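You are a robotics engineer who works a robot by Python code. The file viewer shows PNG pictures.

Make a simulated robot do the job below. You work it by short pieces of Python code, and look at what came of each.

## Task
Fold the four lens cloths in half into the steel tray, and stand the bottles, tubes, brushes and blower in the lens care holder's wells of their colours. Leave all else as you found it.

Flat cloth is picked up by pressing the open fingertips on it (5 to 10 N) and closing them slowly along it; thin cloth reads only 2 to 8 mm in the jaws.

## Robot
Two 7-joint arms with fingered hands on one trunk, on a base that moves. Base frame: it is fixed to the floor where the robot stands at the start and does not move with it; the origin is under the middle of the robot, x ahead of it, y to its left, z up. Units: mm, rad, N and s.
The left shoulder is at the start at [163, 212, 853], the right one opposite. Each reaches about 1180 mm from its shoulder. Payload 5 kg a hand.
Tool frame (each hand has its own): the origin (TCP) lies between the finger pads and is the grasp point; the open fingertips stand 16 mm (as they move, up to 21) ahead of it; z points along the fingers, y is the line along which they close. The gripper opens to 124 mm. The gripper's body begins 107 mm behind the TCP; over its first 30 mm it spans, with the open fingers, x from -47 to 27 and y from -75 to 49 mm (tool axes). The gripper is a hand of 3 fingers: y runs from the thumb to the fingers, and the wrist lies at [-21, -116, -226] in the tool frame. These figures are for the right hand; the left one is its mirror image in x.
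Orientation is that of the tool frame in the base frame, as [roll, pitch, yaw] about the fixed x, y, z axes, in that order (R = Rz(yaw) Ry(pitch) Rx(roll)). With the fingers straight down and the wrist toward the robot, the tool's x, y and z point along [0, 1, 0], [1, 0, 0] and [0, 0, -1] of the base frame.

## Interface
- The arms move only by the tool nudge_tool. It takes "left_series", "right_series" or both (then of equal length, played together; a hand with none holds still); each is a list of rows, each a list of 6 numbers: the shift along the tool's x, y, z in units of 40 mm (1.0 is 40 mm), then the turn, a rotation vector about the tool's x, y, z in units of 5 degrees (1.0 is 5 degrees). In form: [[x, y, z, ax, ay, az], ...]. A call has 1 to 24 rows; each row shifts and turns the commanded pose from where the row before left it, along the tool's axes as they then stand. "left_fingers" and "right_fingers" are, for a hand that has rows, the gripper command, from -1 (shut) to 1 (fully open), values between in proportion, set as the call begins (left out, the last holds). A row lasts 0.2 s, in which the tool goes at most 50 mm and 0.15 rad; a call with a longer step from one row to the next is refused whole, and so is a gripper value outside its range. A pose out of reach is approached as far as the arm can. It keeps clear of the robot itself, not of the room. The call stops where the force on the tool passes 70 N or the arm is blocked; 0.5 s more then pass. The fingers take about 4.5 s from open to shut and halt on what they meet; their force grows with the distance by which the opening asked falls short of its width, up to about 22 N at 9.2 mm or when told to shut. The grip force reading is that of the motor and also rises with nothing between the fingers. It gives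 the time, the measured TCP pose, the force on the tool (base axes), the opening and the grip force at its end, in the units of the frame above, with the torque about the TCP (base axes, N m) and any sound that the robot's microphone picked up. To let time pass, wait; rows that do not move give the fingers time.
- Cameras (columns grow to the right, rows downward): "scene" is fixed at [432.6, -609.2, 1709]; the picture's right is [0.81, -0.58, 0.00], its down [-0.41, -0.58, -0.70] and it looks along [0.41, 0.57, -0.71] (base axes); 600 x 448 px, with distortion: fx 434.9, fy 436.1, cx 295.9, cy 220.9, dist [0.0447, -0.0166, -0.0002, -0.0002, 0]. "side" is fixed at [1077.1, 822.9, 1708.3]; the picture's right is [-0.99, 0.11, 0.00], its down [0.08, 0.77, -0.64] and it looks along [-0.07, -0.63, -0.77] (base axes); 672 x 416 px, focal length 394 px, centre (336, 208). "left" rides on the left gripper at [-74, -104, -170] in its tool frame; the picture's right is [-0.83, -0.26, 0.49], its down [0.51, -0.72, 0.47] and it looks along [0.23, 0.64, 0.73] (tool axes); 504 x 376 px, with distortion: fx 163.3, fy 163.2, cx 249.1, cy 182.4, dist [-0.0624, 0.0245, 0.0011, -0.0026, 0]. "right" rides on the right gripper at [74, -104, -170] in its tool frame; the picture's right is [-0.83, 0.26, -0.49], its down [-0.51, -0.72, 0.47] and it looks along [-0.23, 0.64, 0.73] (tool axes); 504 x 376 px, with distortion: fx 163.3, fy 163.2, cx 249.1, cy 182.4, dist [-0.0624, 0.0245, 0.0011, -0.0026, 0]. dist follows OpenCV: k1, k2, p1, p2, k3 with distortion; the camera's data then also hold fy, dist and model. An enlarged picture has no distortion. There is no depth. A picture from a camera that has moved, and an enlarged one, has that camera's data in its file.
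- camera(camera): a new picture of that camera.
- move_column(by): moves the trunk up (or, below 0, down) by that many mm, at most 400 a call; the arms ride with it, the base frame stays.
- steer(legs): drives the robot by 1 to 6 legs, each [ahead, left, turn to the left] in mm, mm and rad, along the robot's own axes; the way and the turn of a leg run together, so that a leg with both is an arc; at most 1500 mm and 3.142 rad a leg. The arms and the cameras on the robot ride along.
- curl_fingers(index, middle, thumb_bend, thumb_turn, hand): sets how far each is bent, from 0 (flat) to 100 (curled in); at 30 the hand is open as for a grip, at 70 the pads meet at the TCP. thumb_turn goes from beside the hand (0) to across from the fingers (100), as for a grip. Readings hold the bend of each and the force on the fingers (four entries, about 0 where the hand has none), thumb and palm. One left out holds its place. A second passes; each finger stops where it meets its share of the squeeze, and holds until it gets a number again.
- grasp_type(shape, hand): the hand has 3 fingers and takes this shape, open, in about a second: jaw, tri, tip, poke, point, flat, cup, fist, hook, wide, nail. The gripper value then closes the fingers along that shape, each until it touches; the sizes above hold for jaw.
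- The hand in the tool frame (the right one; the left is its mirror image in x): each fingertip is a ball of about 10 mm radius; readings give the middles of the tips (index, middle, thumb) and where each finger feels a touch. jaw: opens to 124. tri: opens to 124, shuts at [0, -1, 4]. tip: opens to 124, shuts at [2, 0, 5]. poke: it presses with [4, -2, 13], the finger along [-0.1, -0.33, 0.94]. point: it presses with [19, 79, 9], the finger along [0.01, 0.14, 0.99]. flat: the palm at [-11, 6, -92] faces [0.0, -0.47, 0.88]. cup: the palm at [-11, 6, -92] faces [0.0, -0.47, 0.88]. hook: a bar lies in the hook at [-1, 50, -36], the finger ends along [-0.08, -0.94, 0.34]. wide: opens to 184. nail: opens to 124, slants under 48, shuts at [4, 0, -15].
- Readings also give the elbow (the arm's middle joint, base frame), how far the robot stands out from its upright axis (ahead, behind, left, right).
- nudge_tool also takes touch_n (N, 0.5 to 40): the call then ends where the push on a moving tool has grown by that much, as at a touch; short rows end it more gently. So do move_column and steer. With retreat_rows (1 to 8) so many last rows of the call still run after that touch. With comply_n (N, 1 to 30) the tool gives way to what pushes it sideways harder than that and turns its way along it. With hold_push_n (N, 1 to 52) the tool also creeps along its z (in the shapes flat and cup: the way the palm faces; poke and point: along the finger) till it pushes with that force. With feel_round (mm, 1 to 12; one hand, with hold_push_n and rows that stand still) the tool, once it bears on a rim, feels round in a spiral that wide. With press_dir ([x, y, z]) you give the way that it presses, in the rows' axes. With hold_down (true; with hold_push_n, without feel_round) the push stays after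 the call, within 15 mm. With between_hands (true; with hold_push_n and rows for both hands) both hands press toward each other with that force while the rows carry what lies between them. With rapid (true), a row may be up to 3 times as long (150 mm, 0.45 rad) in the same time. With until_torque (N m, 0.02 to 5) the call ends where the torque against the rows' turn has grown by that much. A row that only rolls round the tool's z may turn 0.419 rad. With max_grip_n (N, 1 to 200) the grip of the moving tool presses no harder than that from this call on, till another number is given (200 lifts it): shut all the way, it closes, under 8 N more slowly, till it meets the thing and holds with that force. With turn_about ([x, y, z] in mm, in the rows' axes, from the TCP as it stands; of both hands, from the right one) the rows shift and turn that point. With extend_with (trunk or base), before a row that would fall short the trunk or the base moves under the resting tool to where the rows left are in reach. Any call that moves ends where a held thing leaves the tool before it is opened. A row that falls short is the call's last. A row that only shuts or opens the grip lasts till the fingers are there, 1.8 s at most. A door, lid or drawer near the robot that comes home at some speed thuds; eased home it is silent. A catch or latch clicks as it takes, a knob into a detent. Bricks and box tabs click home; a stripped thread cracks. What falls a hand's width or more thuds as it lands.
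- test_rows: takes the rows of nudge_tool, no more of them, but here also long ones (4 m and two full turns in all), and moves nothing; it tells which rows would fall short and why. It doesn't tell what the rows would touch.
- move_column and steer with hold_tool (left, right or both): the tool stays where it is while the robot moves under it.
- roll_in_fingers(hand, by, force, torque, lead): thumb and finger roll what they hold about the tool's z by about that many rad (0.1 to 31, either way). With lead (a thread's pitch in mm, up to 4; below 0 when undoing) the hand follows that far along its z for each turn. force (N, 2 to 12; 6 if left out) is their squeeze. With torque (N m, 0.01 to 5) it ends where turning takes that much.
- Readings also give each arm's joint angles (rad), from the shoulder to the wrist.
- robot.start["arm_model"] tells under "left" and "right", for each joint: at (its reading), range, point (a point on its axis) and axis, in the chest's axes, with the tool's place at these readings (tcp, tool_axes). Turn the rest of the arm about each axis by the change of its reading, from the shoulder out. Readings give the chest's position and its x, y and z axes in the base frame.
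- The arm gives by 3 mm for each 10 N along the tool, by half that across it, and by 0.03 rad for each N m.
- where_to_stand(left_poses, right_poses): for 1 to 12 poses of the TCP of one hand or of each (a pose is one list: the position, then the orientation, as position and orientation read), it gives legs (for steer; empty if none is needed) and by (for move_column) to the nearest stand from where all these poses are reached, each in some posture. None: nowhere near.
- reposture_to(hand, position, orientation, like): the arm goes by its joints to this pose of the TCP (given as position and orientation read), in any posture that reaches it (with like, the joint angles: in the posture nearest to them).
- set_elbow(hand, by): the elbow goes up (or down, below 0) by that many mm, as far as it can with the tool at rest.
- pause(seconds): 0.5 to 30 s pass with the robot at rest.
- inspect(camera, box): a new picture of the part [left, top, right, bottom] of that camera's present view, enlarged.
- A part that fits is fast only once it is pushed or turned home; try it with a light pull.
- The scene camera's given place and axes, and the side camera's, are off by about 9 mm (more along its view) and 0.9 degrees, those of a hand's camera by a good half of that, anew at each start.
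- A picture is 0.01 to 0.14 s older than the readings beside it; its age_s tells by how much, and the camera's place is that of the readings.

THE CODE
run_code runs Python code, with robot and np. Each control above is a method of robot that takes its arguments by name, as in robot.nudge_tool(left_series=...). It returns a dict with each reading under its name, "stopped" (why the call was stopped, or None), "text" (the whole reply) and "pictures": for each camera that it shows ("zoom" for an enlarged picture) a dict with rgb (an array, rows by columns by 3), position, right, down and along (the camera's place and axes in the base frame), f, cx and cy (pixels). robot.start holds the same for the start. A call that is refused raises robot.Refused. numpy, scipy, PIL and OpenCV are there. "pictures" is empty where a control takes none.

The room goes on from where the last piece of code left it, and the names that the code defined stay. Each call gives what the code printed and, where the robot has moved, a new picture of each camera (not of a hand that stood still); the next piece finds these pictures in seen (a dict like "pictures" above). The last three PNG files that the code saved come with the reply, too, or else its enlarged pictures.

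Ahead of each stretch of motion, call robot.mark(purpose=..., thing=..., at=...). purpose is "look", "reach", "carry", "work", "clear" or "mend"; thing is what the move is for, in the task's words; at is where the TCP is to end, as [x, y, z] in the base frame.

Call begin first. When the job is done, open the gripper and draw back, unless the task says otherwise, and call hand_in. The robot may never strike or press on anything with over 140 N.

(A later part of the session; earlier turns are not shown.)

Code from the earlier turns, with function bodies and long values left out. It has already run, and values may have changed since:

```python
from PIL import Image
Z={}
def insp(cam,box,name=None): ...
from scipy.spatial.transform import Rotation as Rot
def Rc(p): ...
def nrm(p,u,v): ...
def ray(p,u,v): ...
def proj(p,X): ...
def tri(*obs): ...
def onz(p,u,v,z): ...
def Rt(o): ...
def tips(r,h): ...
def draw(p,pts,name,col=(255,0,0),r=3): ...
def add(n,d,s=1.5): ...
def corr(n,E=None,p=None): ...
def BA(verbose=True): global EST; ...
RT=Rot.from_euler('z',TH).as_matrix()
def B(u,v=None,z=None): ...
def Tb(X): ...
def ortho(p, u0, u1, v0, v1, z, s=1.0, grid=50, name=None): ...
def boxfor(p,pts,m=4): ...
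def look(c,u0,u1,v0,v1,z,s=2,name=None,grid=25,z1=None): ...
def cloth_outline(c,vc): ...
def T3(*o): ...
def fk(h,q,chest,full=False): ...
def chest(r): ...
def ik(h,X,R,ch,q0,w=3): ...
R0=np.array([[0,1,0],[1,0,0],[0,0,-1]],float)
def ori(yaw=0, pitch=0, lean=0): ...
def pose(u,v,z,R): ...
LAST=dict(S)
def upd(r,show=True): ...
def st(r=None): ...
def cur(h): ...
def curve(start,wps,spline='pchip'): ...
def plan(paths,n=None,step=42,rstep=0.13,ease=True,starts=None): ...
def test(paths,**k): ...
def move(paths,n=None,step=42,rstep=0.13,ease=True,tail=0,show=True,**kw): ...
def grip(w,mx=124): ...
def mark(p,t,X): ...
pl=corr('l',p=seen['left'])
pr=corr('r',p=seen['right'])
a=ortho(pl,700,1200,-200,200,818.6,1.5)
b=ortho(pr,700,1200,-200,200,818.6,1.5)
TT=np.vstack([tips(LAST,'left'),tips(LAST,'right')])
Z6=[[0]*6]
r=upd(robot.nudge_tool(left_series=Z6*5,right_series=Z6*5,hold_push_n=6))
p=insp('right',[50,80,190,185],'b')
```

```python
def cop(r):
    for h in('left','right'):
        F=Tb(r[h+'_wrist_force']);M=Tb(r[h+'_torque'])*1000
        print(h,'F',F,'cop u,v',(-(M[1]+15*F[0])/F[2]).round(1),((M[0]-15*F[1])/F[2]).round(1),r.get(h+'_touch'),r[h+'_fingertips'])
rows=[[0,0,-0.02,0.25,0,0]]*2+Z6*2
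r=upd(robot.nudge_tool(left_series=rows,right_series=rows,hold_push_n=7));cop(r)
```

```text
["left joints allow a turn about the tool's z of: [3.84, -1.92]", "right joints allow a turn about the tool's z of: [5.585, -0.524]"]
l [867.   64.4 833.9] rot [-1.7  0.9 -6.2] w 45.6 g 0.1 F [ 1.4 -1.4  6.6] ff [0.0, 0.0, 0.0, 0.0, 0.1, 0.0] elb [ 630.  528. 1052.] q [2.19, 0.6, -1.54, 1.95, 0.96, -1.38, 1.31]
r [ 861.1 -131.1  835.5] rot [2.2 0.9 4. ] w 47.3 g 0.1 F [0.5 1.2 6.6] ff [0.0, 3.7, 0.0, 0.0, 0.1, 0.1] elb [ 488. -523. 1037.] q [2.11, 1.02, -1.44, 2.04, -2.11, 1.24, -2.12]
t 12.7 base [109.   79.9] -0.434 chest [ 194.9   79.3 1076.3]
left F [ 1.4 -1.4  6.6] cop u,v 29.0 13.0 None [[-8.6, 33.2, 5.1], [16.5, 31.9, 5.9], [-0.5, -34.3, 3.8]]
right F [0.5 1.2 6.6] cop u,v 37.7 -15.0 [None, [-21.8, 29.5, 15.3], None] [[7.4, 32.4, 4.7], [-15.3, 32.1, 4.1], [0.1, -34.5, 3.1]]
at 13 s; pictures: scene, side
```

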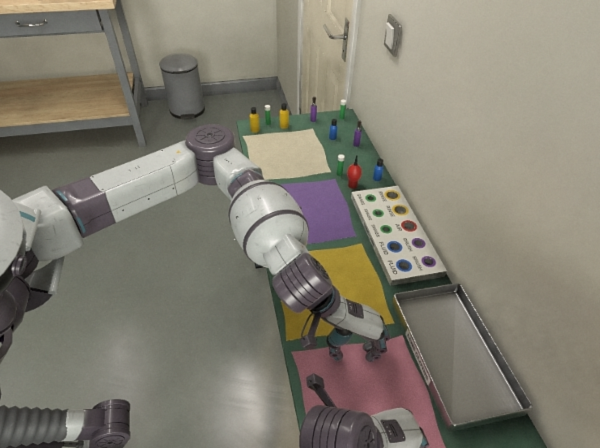

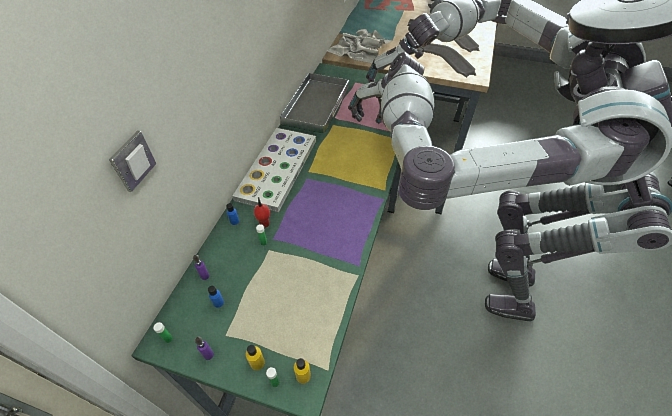

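```python
r=upd(robot.nudge_tool(left_series=[[0,0,0,-0.24,0.2,0]]+Z6*11,right_series=[[0,0,0,-0.24,-0.2,0]]+Z6*11,hold_push_n=8,left_fingers=-1,right_fingers=-1));cop(r)
p=insp('left',[220,80,480,290],'a');p=insp('right',[30,80,290,290],'b')
```

```text
["left joints allow a turn about the tool's z of: [4.014, -1.92]", "right joints allow a turn about the tool's z of: [5.411, -0.524]"]
l [867.   66.6 831.3] rot [-0.8  0.1 -5.6] w 9.9 g 22.0 F [1.3 2.9 6.7] ff [0.1, 0.0, 0.0, 0.0, 0.1, 0.0] elb [ 630.  527. 1051.] q [2.19, 0.6, -1.55, 1.96, 0.93, -1.39, 1.33]
r [ 860.5 -130.7  833.8] rot [ 1.1 -0.   4.1] w 11.2 g 22.5 F [ 0.6  0.5 10. ] ff [0.0, 0.1, 0.0, 0.0, 0.0, 0.1] elb [ 488. -523. 1036.] q [2.11, 1.02, -1.44, 2.05, -2.14, 1.25, -2.11]
t 15.7 base [109.   79.9] -0.434 chest [ 194.6   79.8 1076.4]
left F [1.3 2.9 6.7] cop u,v 3.4 -16.7 None [[-9.8, 0.1, 3.9], [15.7, 15.5, 2.4], [0.1, -10.8, 1.2]]
right F [ 0.6  0.5 10. ] cop u,v 5.2 5.3 None [[7.7, 15.3, 3.2], [-15.2, 10.4, 2.3], [2.5, -3.2, -0.7]]
at 16 s; pictures: scene, right, left, side, a.png, b.png
```

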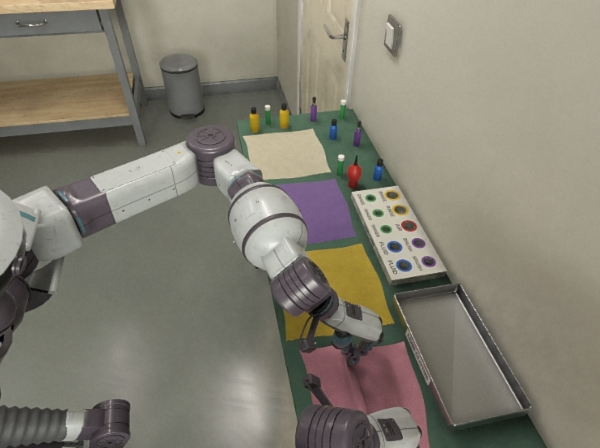

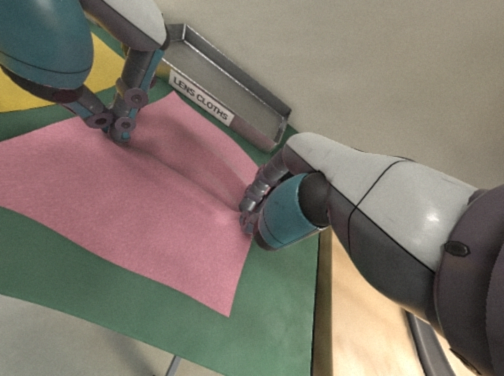

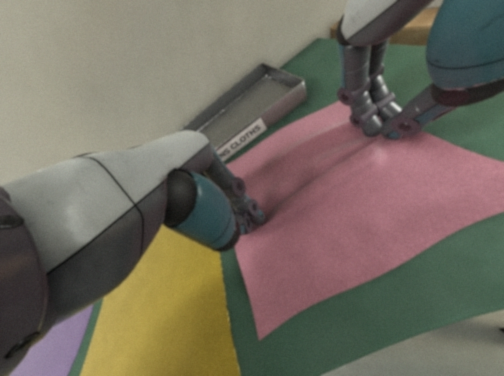

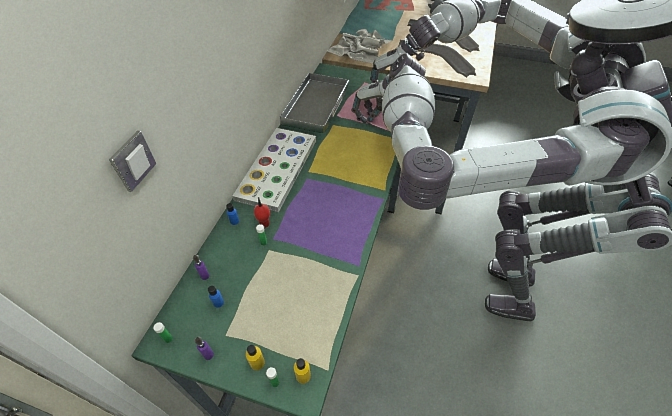

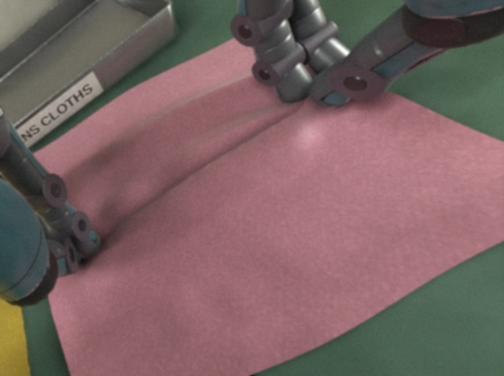

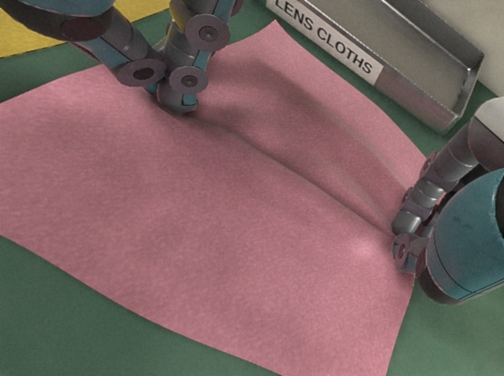

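```python
def handmaps(u0,u1,v0,v1,z,s=1.5,name='a',pics=None):
    pics=pics or seen
    pl=corr('l',p=pics['left']);pr=corr('r',p=pics['right'])
    Image.fromarray(np.hstack([ortho(pl,u0,u1,v0,v1,z,s),ortho(pr,u0,u1,v0,v1,z,s)])).save(name+'.png')
handmaps(700,1050,-200,150,818.6,2)
mark('carry','pink lens cloth',(868,-33,985))
r=move({'left':[((867,66,900),ori(-3,0,0))],'right':[((861,-131,900),ori(2,0,0))]},n=5)
```

```text
STOPPED: stopped in row 4 (left hand): the held thing left the tool; the commanded pose is now the measured one
["left joints allow a turn about the tool's z of: [4.014, -1.92]", "right joints allow a turn about the tool's z of: [5.411, -0.698]", 'stopped in row 4 (left hand): the held thing left the tool; the commanded pose is now the measured one']
l [867.   64.6 885.7] rot [-0.3  0.1 -3.9] w 0.0 g 0.0 F [-0.2  0.1 -0.5] ff [0.0, 0.1, 0.0, 0.0, 0.0, 0.1] elb [ 634.  521. 1081.] q [2.25, 0.58, -1.51, 1.95, 1.0, -1.46, 1.32]
r [ 861.  -131.6  885.1] rot [0.1 0.3 2.5] w 5.7 g 22.3 F [-0.4  0.6 -0.1] ff [0.0, 0.0, 0.0, 0.0, 0.0, 0.0] elb [ 495. -518. 1056.] q [2.17, 1.0, -1.4, 2.05, -2.08, 1.34, -2.11]
t 17.7 base [109.   79.9] -0.434 chest [ 195.3   79.2 1077.7]
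at 18 s; pictures: scene, right, left, side, a.png
```

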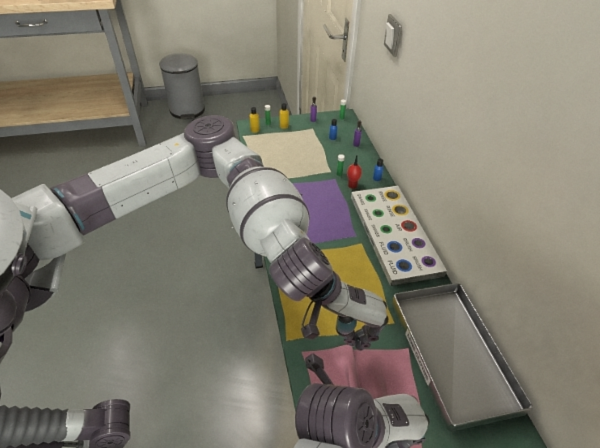

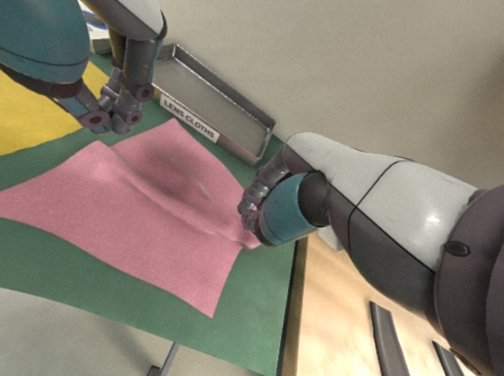

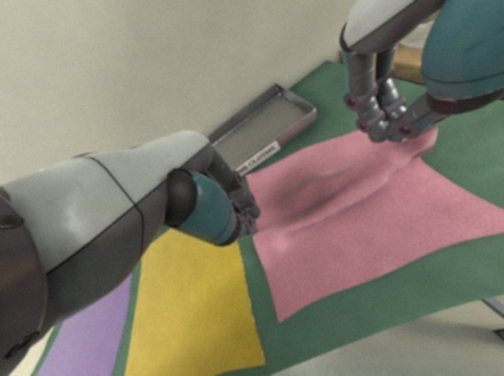

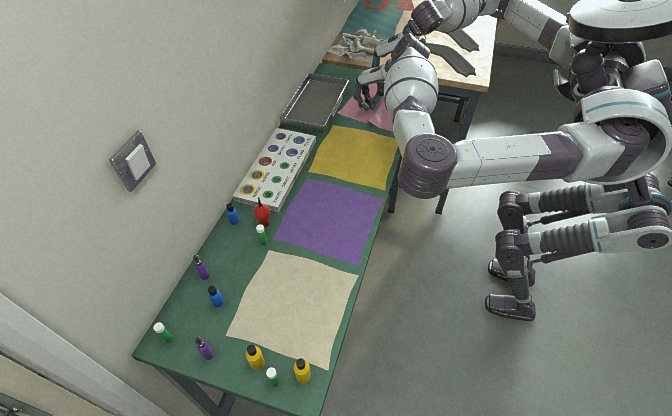

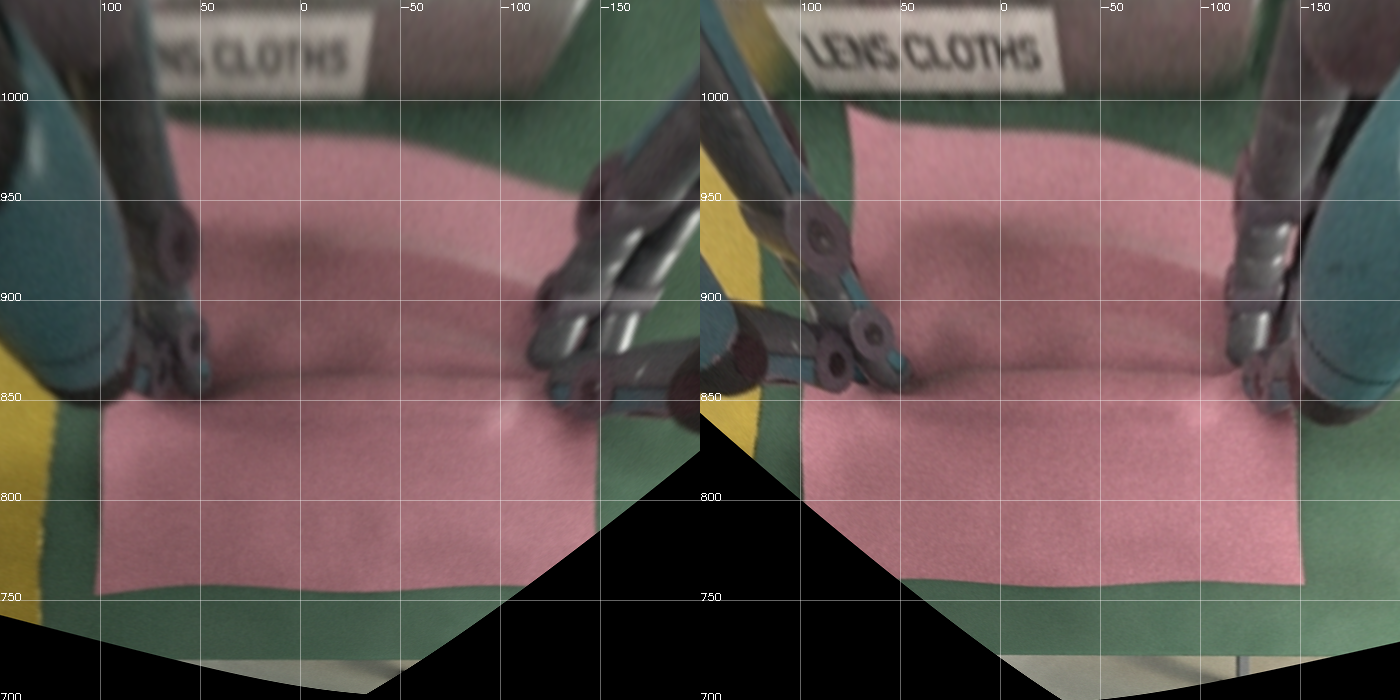

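```python
insp('right',[0,70,290,330],'r4');insp('left',[220,90,504,330],'l4');insp('scene',[290,320,440,448],'s5')
print(LAST['left_fingertips'],LAST['right_fingertips'])
```

```text
[[-8.9, 2.1, 3.6], [14.6, 10.7, 5.0], [6.5, -4.1, 1.8]] [[8.1, 12.1, 3.7], [-16.1, 9.2, 3.3], [-0.1, 0.2, -1.2]]
at 19 s; pictures: r4.png, l4.png, s5.png
```

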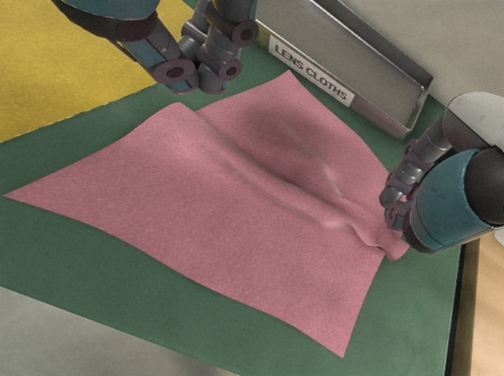

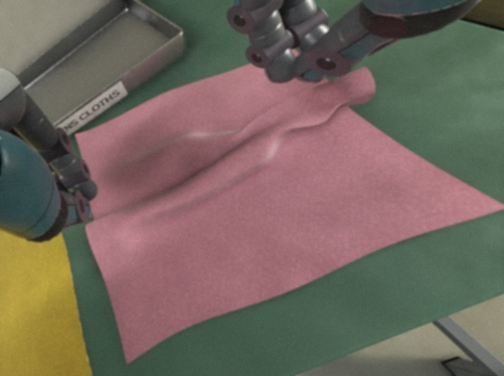

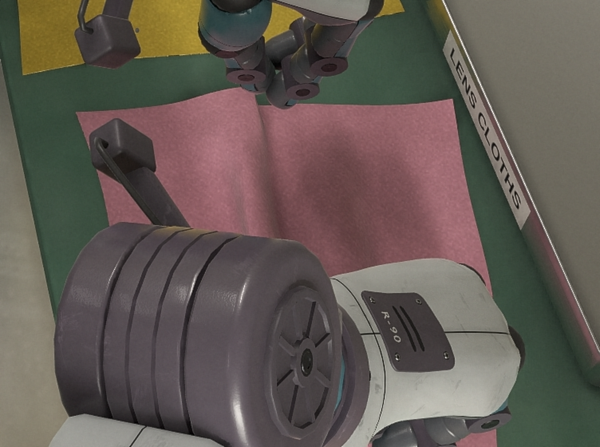

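```python
print('NL',T3(('r4',5,196),('l4',128,362)),T3(('r4',5,196),('l4',128,362),('s5',76,112)))
print('FL',T3(('r4',290,69),('l4',75,133)),T3(('r4',290,69),('s5',453,99)))
print('NR',Tb(onz(corr('r4'),343,357,819)))
print('ridge L',T3(('r4',180,103),('l4',87,226)),T3(('r4',180,103),('s5',248,89)))
print('ridge R',T3(('r4',398,255),('l4',370,85)))
insp('left',[350,105,450,180],'a');insp('right',[190,180,290,260],'b');handmaps(700,1050,-200,150,818.6,2,'c')
```

```text
NL (array([758.5,  96.8, 817. ]), [1.3, 1.3]) (array([759.9,  87.2, 832.4]), [0.8, 4.1, 3.8])
FL (array([1000.9,   58.4,  814.9]), [1.6, 1.6]) (array([998.4,  54.8, 818.8]), [1.8, 1.8])
NR [ 751.9 -155.2  819. ]
ridge L (array([869. ,  86. , 825.8]), [2.2, 2.2]) (array([870.7,  82.3, 828.5]), [2.1, 2.1])
ridge R (array([ 840.6, -165. ,  841.6]), [0.7, 0.7])
at 19 s; pictures: a.png, b.png, c.png
```

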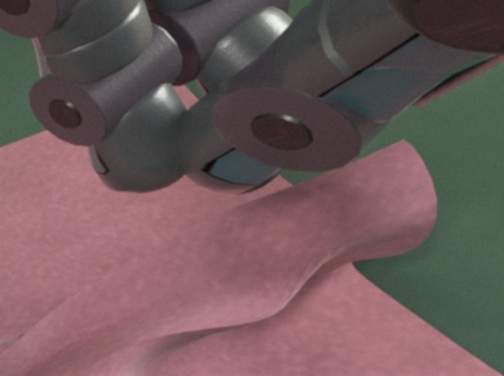

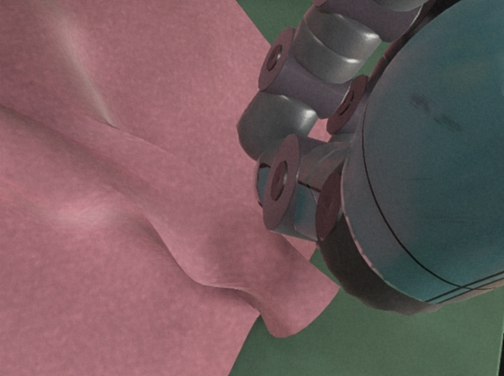

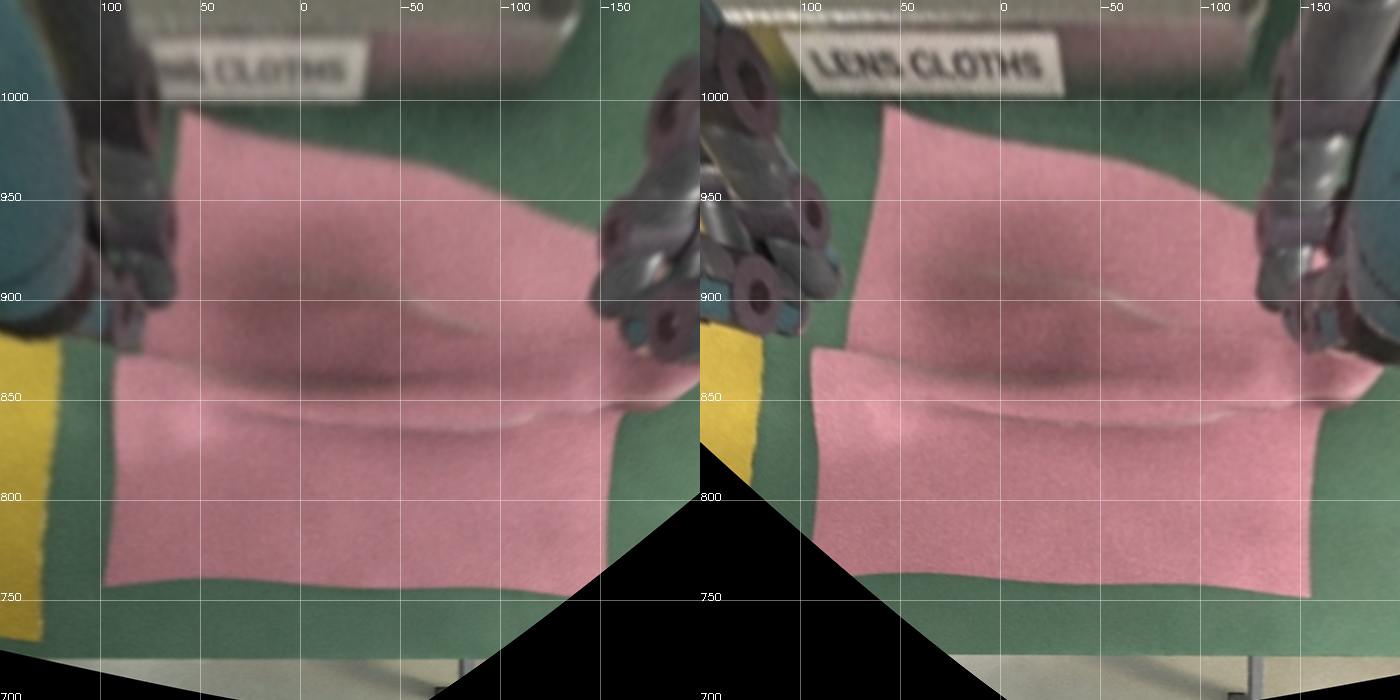

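```python
mark('mend','pink lens cloth',(864,-38,834))
r=move({'left':[((876,52,866),ori(-3,0,-0.5))],'right':[((851,-126,868),ori(-2,0,0))]},n=9,left_fingers=grip(72),right_fingers=grip(52),show=False)
r=move({'left':[((876,52,837),ori(-3,0,-0.5))],'right':[((849,-126,838),ori(-2,0,0))]},n=4,show=False)
r=upd(robot.nudge_tool(left_series=Z6*6,right_series=Z6*6,hold_push_n=9));cop(r)
insp('left',[330,80,490,200],'a');insp('right',[30,80,190,200],'b');handmaps(700,1050,-200,150,818.6,2,'c',r['pictures'] if 'left' in r['pictures'] else {c:robot.camera(camera=c)['pictures'][c] for c in('left','right')})
```

```text
["left joints allow a turn about the tool's z of: [4.014, -1.92]", "right joints allow a turn about the tool's z of: [0.524, -0.698]"]
l [875.9  51.8 832.7] rot [-0.3 -0.4 -2.9] w 71.6 g 0.0 F [1.4 0.1 9.9] ff [0.0, 0.0, 0.0, 0.1, 5.9, 0.1] elb [ 641.  506. 1052.] q [2.18, 0.55, -1.55, 1.92, 0.91, -1.43, 1.37]
r [ 848.8 -126.   835.2] rot [ 0.1 -0.2 -1.8] w 52.4 g 0.0 F [ 1.2 -0.9  9.6] ff [0.6, 0.0, 0.0, 0.1, 2.1, 0.0] elb [ 495. -517. 1034.] q [2.09, 1.0, -1.44, 2.09, -2.2, 1.35, -1.98]
t 23.5 base [109.   79.9] -0.434 chest [ 194.3   79.2 1077.9]
left F [1.4 0.1 9.9] cop u,v -15.7 0.3 [None, None, [-4.7, -53.5, 15.3]] [[-7.6, 46.3, 5.3], [17.3, 46.1, 5.0], [-0.3, -46.7, 2.5]]
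right F [ 1.2 -0.9  9.6] cop u,v -19.8 -4.5 [[12.8, 37.0, 15.9], None, [4.4, -41.7, 15.6]] [[8.1, 36.9, 5.3], [-16.1, 36.0, 4.5], [-0.8, -36.6, 2.5]]
at 24 s; pictures: scene, right, left, side, a.png, b.png, c.png
```

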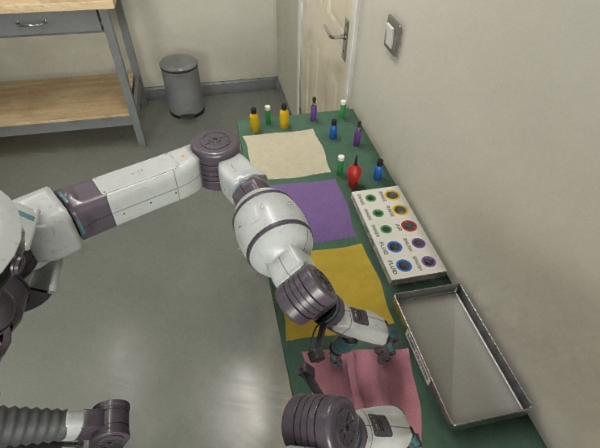

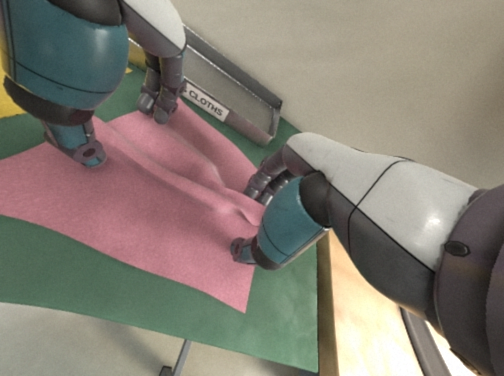

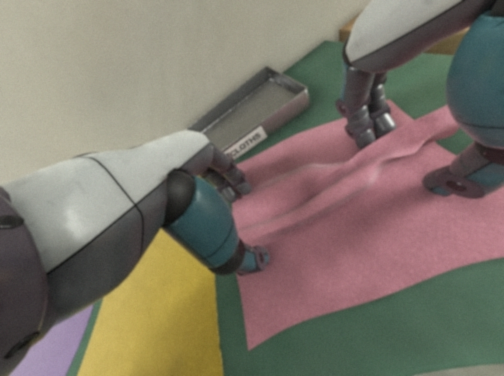

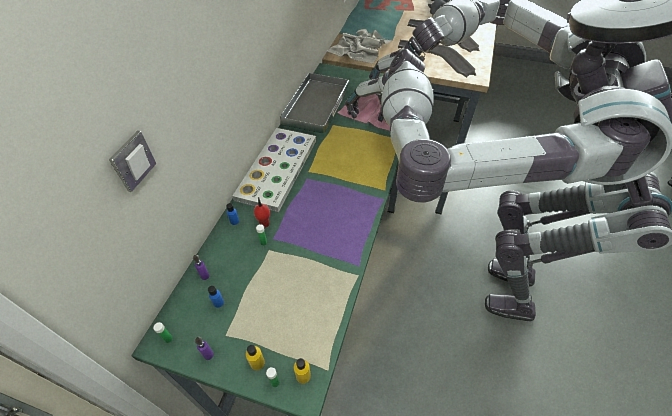

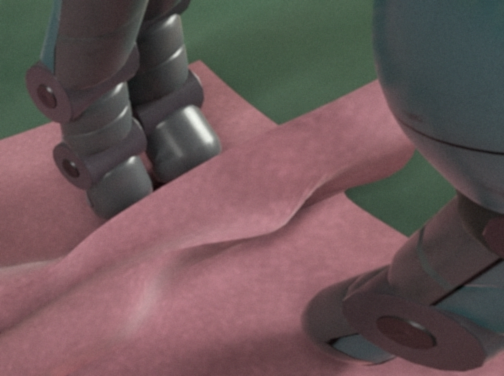

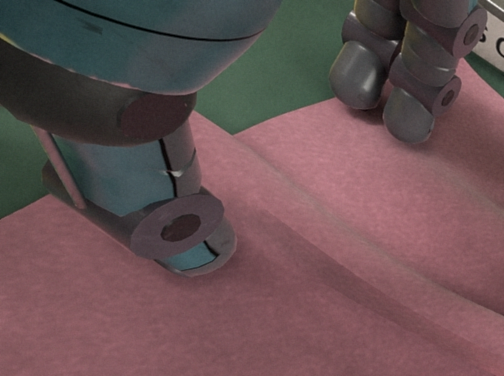

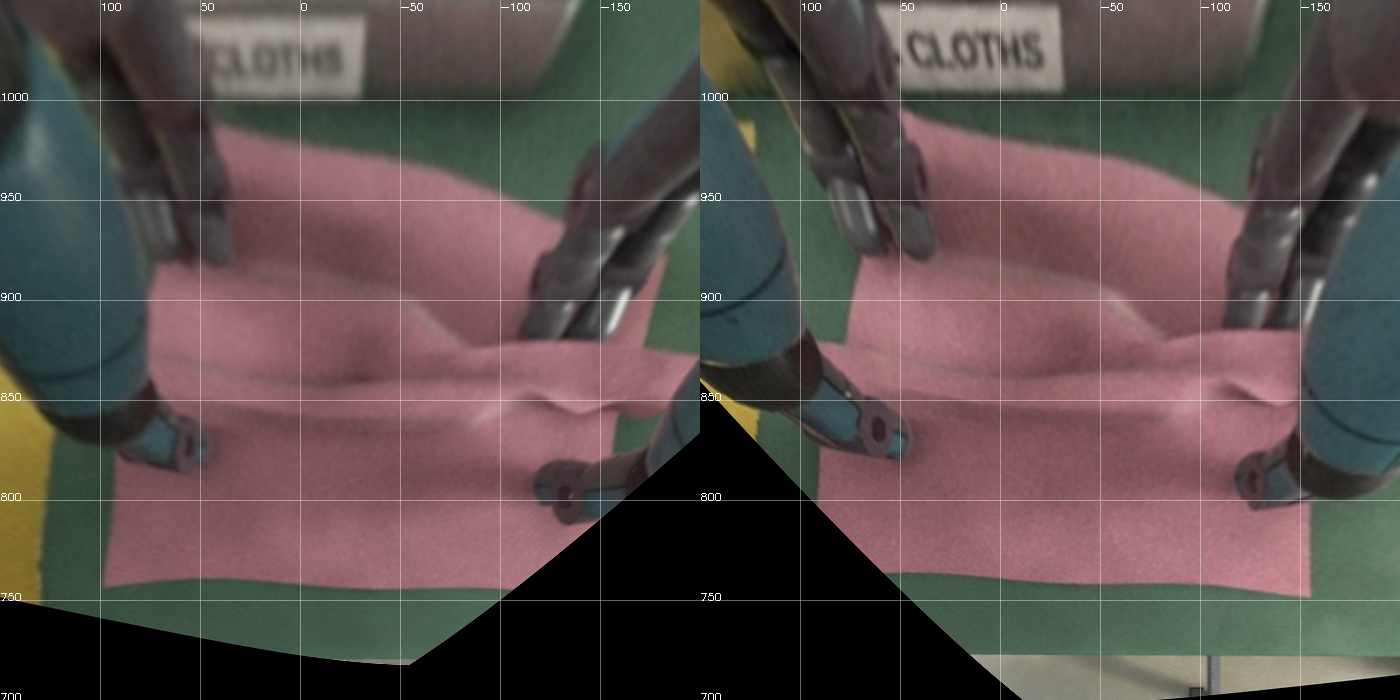

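```python
def hp(): return {c:robot.camera(camera=c)['pictures'][c] for c in('left','right')}
rows=[[0,0,0,0.08,0,0]]+Z6*6
r=upd(robot.nudge_tool(left_series=rows,right_series=rows,hold_push_n=8,left_fingers=grip(34),right_fingers=grip(26)));cop(r)
insp('left',[330,80,490,200],'a');insp('right',[30,80,190,200],'b');handmaps(700,1050,-200,150,818.6,2,'c',hp())
```

```text
["left joints allow a turn about the tool's z of: [4.014, -1.92]", "right joints allow a turn about the tool's z of: [0.524, -0.698]"]
l [876.5  52.1 831.4] rot [-0.2 -0.3 -2.9] w 25.6 g 4.6 F [ 2.8 -0.4  6.2] ff [0.0, 0.1, 0.0, 0.0, 0.0, 0.0] elb [ 641.  507. 1051.] q [2.18, 0.55, -1.55, 1.92, 0.91, -1.43, 1.37]
r [ 849.5 -126.3  834. ] rot [-0.1  0.1 -2. ] w 19.4 g 1.8 F [ 1.8 -0.8 10.9] ff [1.9, 0.0, 0.0, 0.0, 1.8, 0.0] elb [ 497. -516. 1034.] q [2.09, 1.0, -1.44, 2.09, -2.2, 1.36, -1.98]
t 25.5 base [109.   79.9] -0.434 chest [ 194.4   79.1 1077.9]
left F [ 2.8 -0.4  6.2] cop u,v 29.1 15.5 None [[-8.0, 9.3, 3.0], [14.9, 31.3, 4.2], [-1.2, -13.9, 1.5]]
right F [ 1.8 -0.8 10.9] cop u,v 5.2 -2.4 [[13.2, 14.2, 14.8], None, [5.5, -18.2, 14.3]] [[8.5, 14.0, 2.8], [-15.9, 18.2, 4.2], [-0.1, -13.8, 1.7]]
at 26 s; pictures: scene, right, left, side, a.png, b.png, c.png
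```

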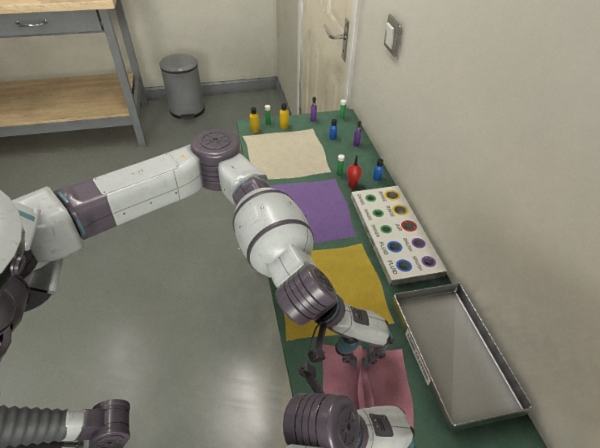

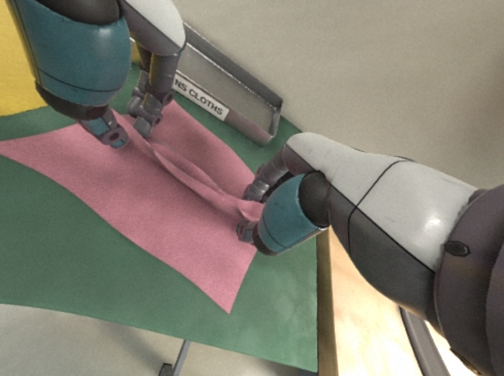

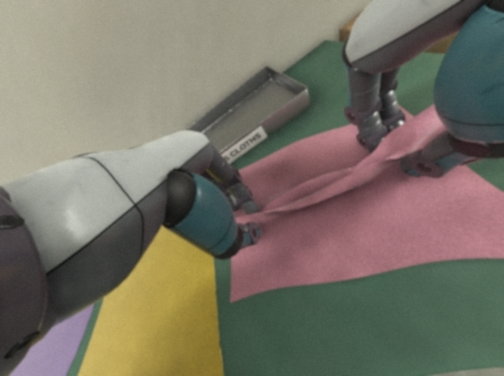

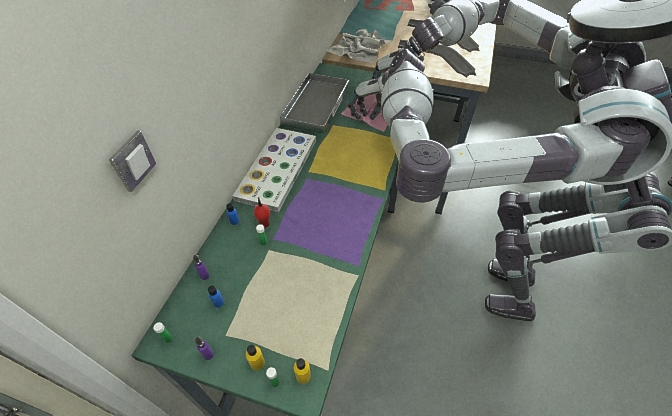

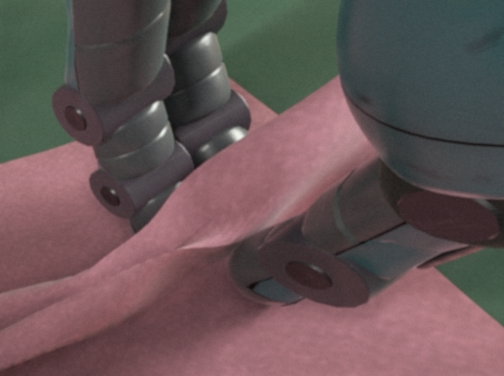

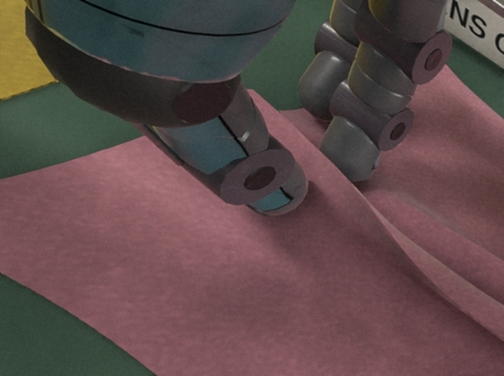

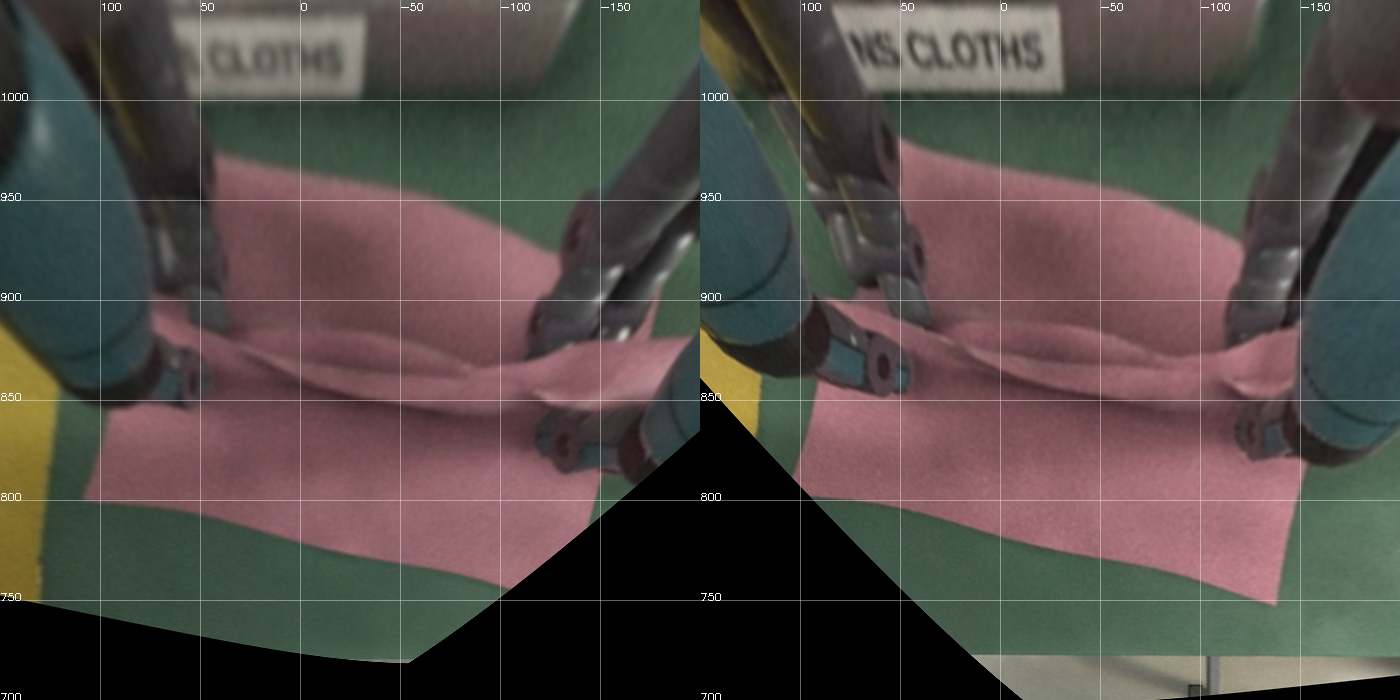

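```python
L=[[0,0,0,-0.25,0,0]]*2+Z6*1; Rr=[[0,0,0,0.25,0,0]]*2+Z6*1
r=upd(robot.nudge_tool(left_series=L,right_series=Rr,hold_push_n=5),False);cop(r)
r=upd(robot.nudge_tool(left_series=Z6*6,right_series=Z6*6,hold_push_n=5,left_fingers=grip(46),right_fingers=grip(46)));cop(r)
insp('left',[330,80,490,200],'a');insp('right',[30,80,190,200],'b');handmaps(700,1050,-200,150,818.6,2,'c',hp())
```

```text
left F [ 1.4 -0.   2.3] cop u,v -30.6 4.7 [None, None, [-4.5, -22.9, 16.0]] [[-7.9, 11.9, 4.1], [15.0, 27.6, 4.9], [-0.7, -19.4, 3.3]]
right F [-1.6  0.2  2.4] cop u,v 19.3 -11.1 [[13.9, 25.3, 16.9], None, None] [[8.6, 23.8, 4.5], [-16.3, 22.7, 4.9], [0.5, -24.4, 4.4]]
["left joints allow a turn about the tool's z of: [4.014, -0.524]", "right joints allow a turn about the tool's z of: [0.698, -0.698]"]
l [876.4  51.5 834.8] rot [-0.5 -2.  -3. ] w 46.7 g 0.0 F [ 1.3 -0.6  5.5] ff [0.0, 0.0, 0.0, 0.0, 0.1, 0.0] elb [ 639.  509. 1050.] q [2.18, 0.55, -1.55, 1.94, 0.88, -1.43, 1.38]
r [ 849.8 -125.8  837. ] rot [ 0.  2. -2.] w 46.4 g 0.0 F [0.8 0.8 5. ] ff [2.0, 0.0, 0.0, 0.0, 0.0, 0.1] elb [ 501. -513. 1036.] q [2.1, 0.98, -1.43, 2.07, -2.16, 1.37, -2.0]
t 29.5 base [109.   79.9] -0.434 chest [ 194.6   79.1 1077.7]
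left F [ 1.3 -0.6  5.5] cop u,v -32.8 0.3 None [[-8.6, 32.8, 5.1], [15.0, 32.6, 5.4], [0.1, -35.8, 4.2]]
right F [0.8 0.8 5. ] cop u,v 28.0 -1.7 [[13.3, 36.2, 16.3], None, None] [[8.0, 33.9, 4.9], [-16.0, 32.8, 4.0], [0.1, -33.0, 4.4]]
at 30 s; pictures: scene, right, left, side, a.png, b.png, c.png
```

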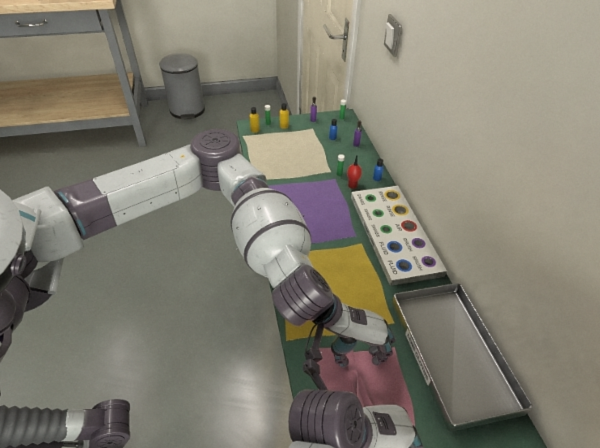

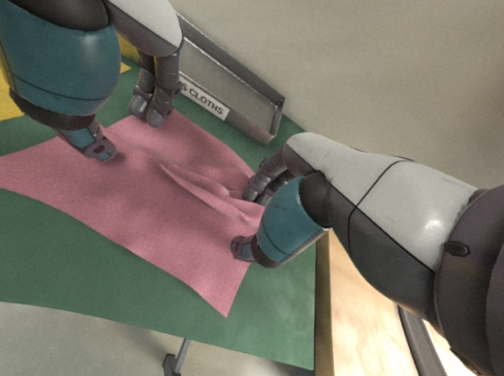

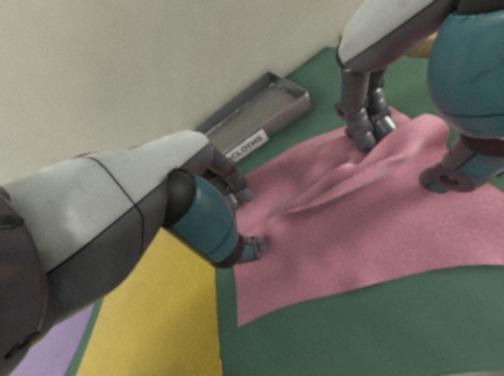

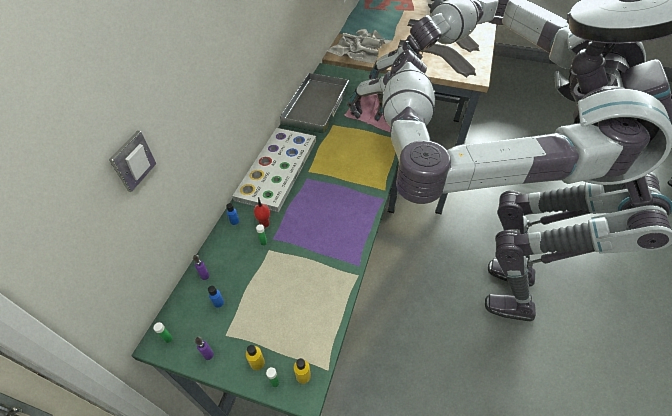

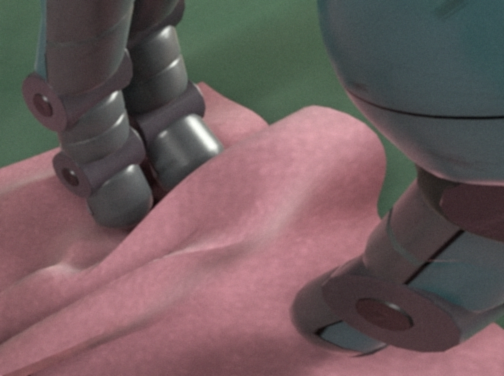

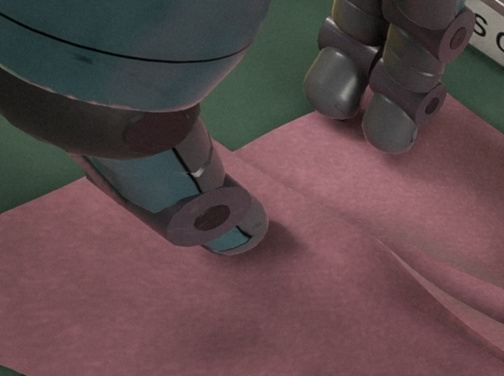

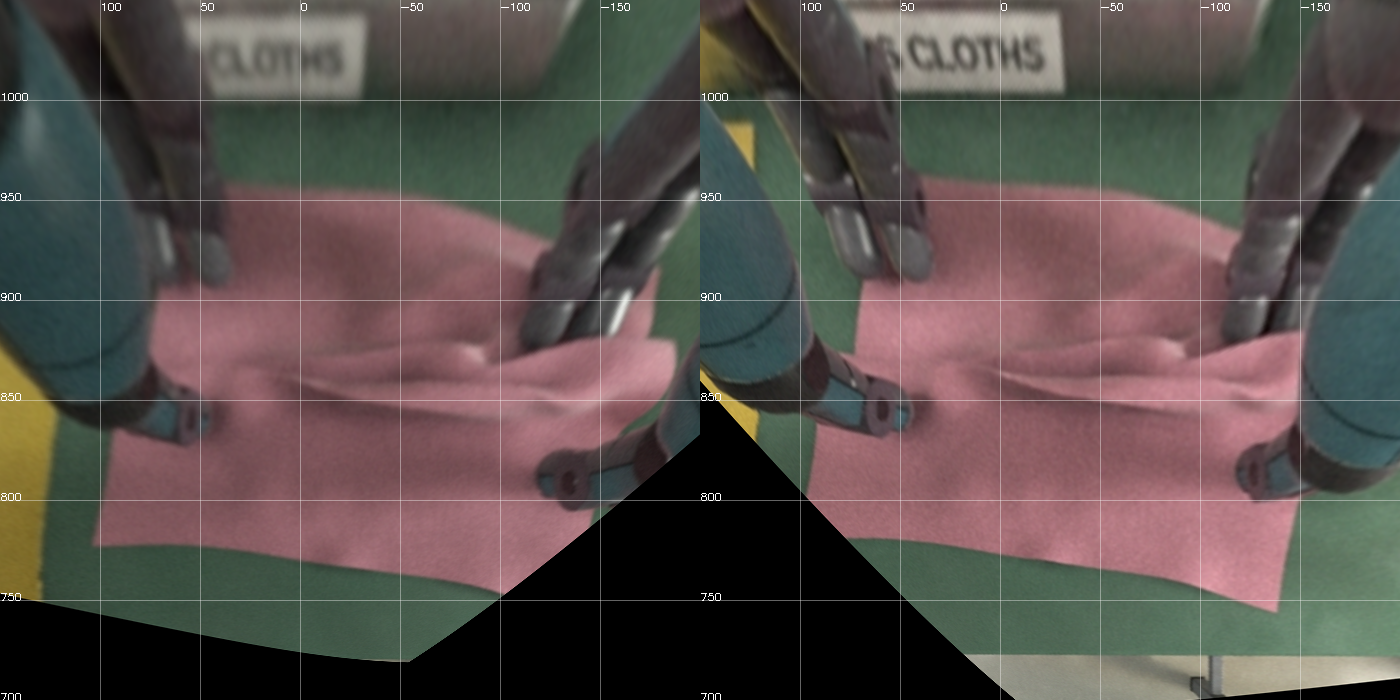

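```python
def copv(r,h):
    F=Tb(r[h+'_wrist_force']);M=Tb(r[h+'_torque'])*1000;fz=max(F[2],2)
    return -(M[1]+15*F[0])/fz,(M[0]-15*F[1])/fz,F[2]
def stroke(wl,wr,n=3,push=9,du=(0,0),bal=True,**kw):
    a={}
    for h,w,d in(('left',wl,du[0]),('right',wr,du[1])):
        if w is None: continue
        c=copv(LAST,h)[0];half=LAST[h+'_width']/2+11
        t=-np.clip(c/half,-1,1)*0.45/5 if bal else 0
        a[h+'_series']=[[0,d/40/n,0,t if i==0 else 0,0,0] for i in range(n)];a[h+'_fingers']=grip(w)
    r=upd(robot.nudge_tool(**a,hold_push_n=push,**kw),False)
    print(' | '.join('%s %s w%.0f g%.0f cop %s ry %.1f tips %s'%(h[0],cur(h)[0],r[h+'_width'],r[h+'_grasp_force'],np.round(copv(r,h)),np.degrees(Rot.from_matrix(RT.T@cur(h)[1]@R0.T).as_euler('xyz'))[1],[round(t[1]) for t in r[h+'_fingertips']]) for h in('left','right') if h+'_series' in a),r['stopped'] or '')
    return r
mark('mend','pink lens cloth',(868,-42,834))
r=move({'left':[((872,48,848),ori(-3,-0.3,0)),((858,41,846),),((858,41,836),)],'right':[((850,-126,841),ori(-2,-0.3,0)),((850,-126,841),),((850,-126,837),)]},n=5,left_fingers=grip(57),show=False)
r=stroke(57,46,n=5,bal=False)
r=stroke(78,69,n=4,du=(0,9))
r=stroke(100,93,n=4,du=(0,9))
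r=stroke(122,117,n=4,du=(0,9))
handmaps(700,1050,-200,150,818.6,2,'c',hp())
```

```text
l [857.5  41.  833.2] w57 g0 cop [-46. -80.   8.] ry 0.5 tips [38, 37, -40] | r [ 849.5 -126.6  835.2] w46 g0 cop [55. 45.  9.] ry -0.3 tips [32, 32, -34] 
l [857.5  42.  832.7] w77 g6 cop [-20. -87.   9.] ry 0.3 tips [48, 50, -49] | r [ 857.6 -126.7  835.2] w66 g11 cop [-1. 64. 10.] ry -0.4 tips [36, 47, -43] 
l [856.2  41.  832.5] w100 g0 cop [77. 16.  8.] ry -0.1 tips [59, 62, -61] | r [ 866.4 -127.4  834.5] w91 g0 cop [ 50. -22.   8.] ry -0.5 tips [55, 56, -58] 
l [858.4  40.6 830.5] w115 g0 cop [25.  8.  7.] ry -0.4 tips [70, 72, -74] | r [ 875.1 -127.7  834. ] w117 g0 cop [ 48. -27.   8.] ry -0.7 tips [68, 74, -70]
at 39 s; pictures: scene, right, left, side, c.png
```

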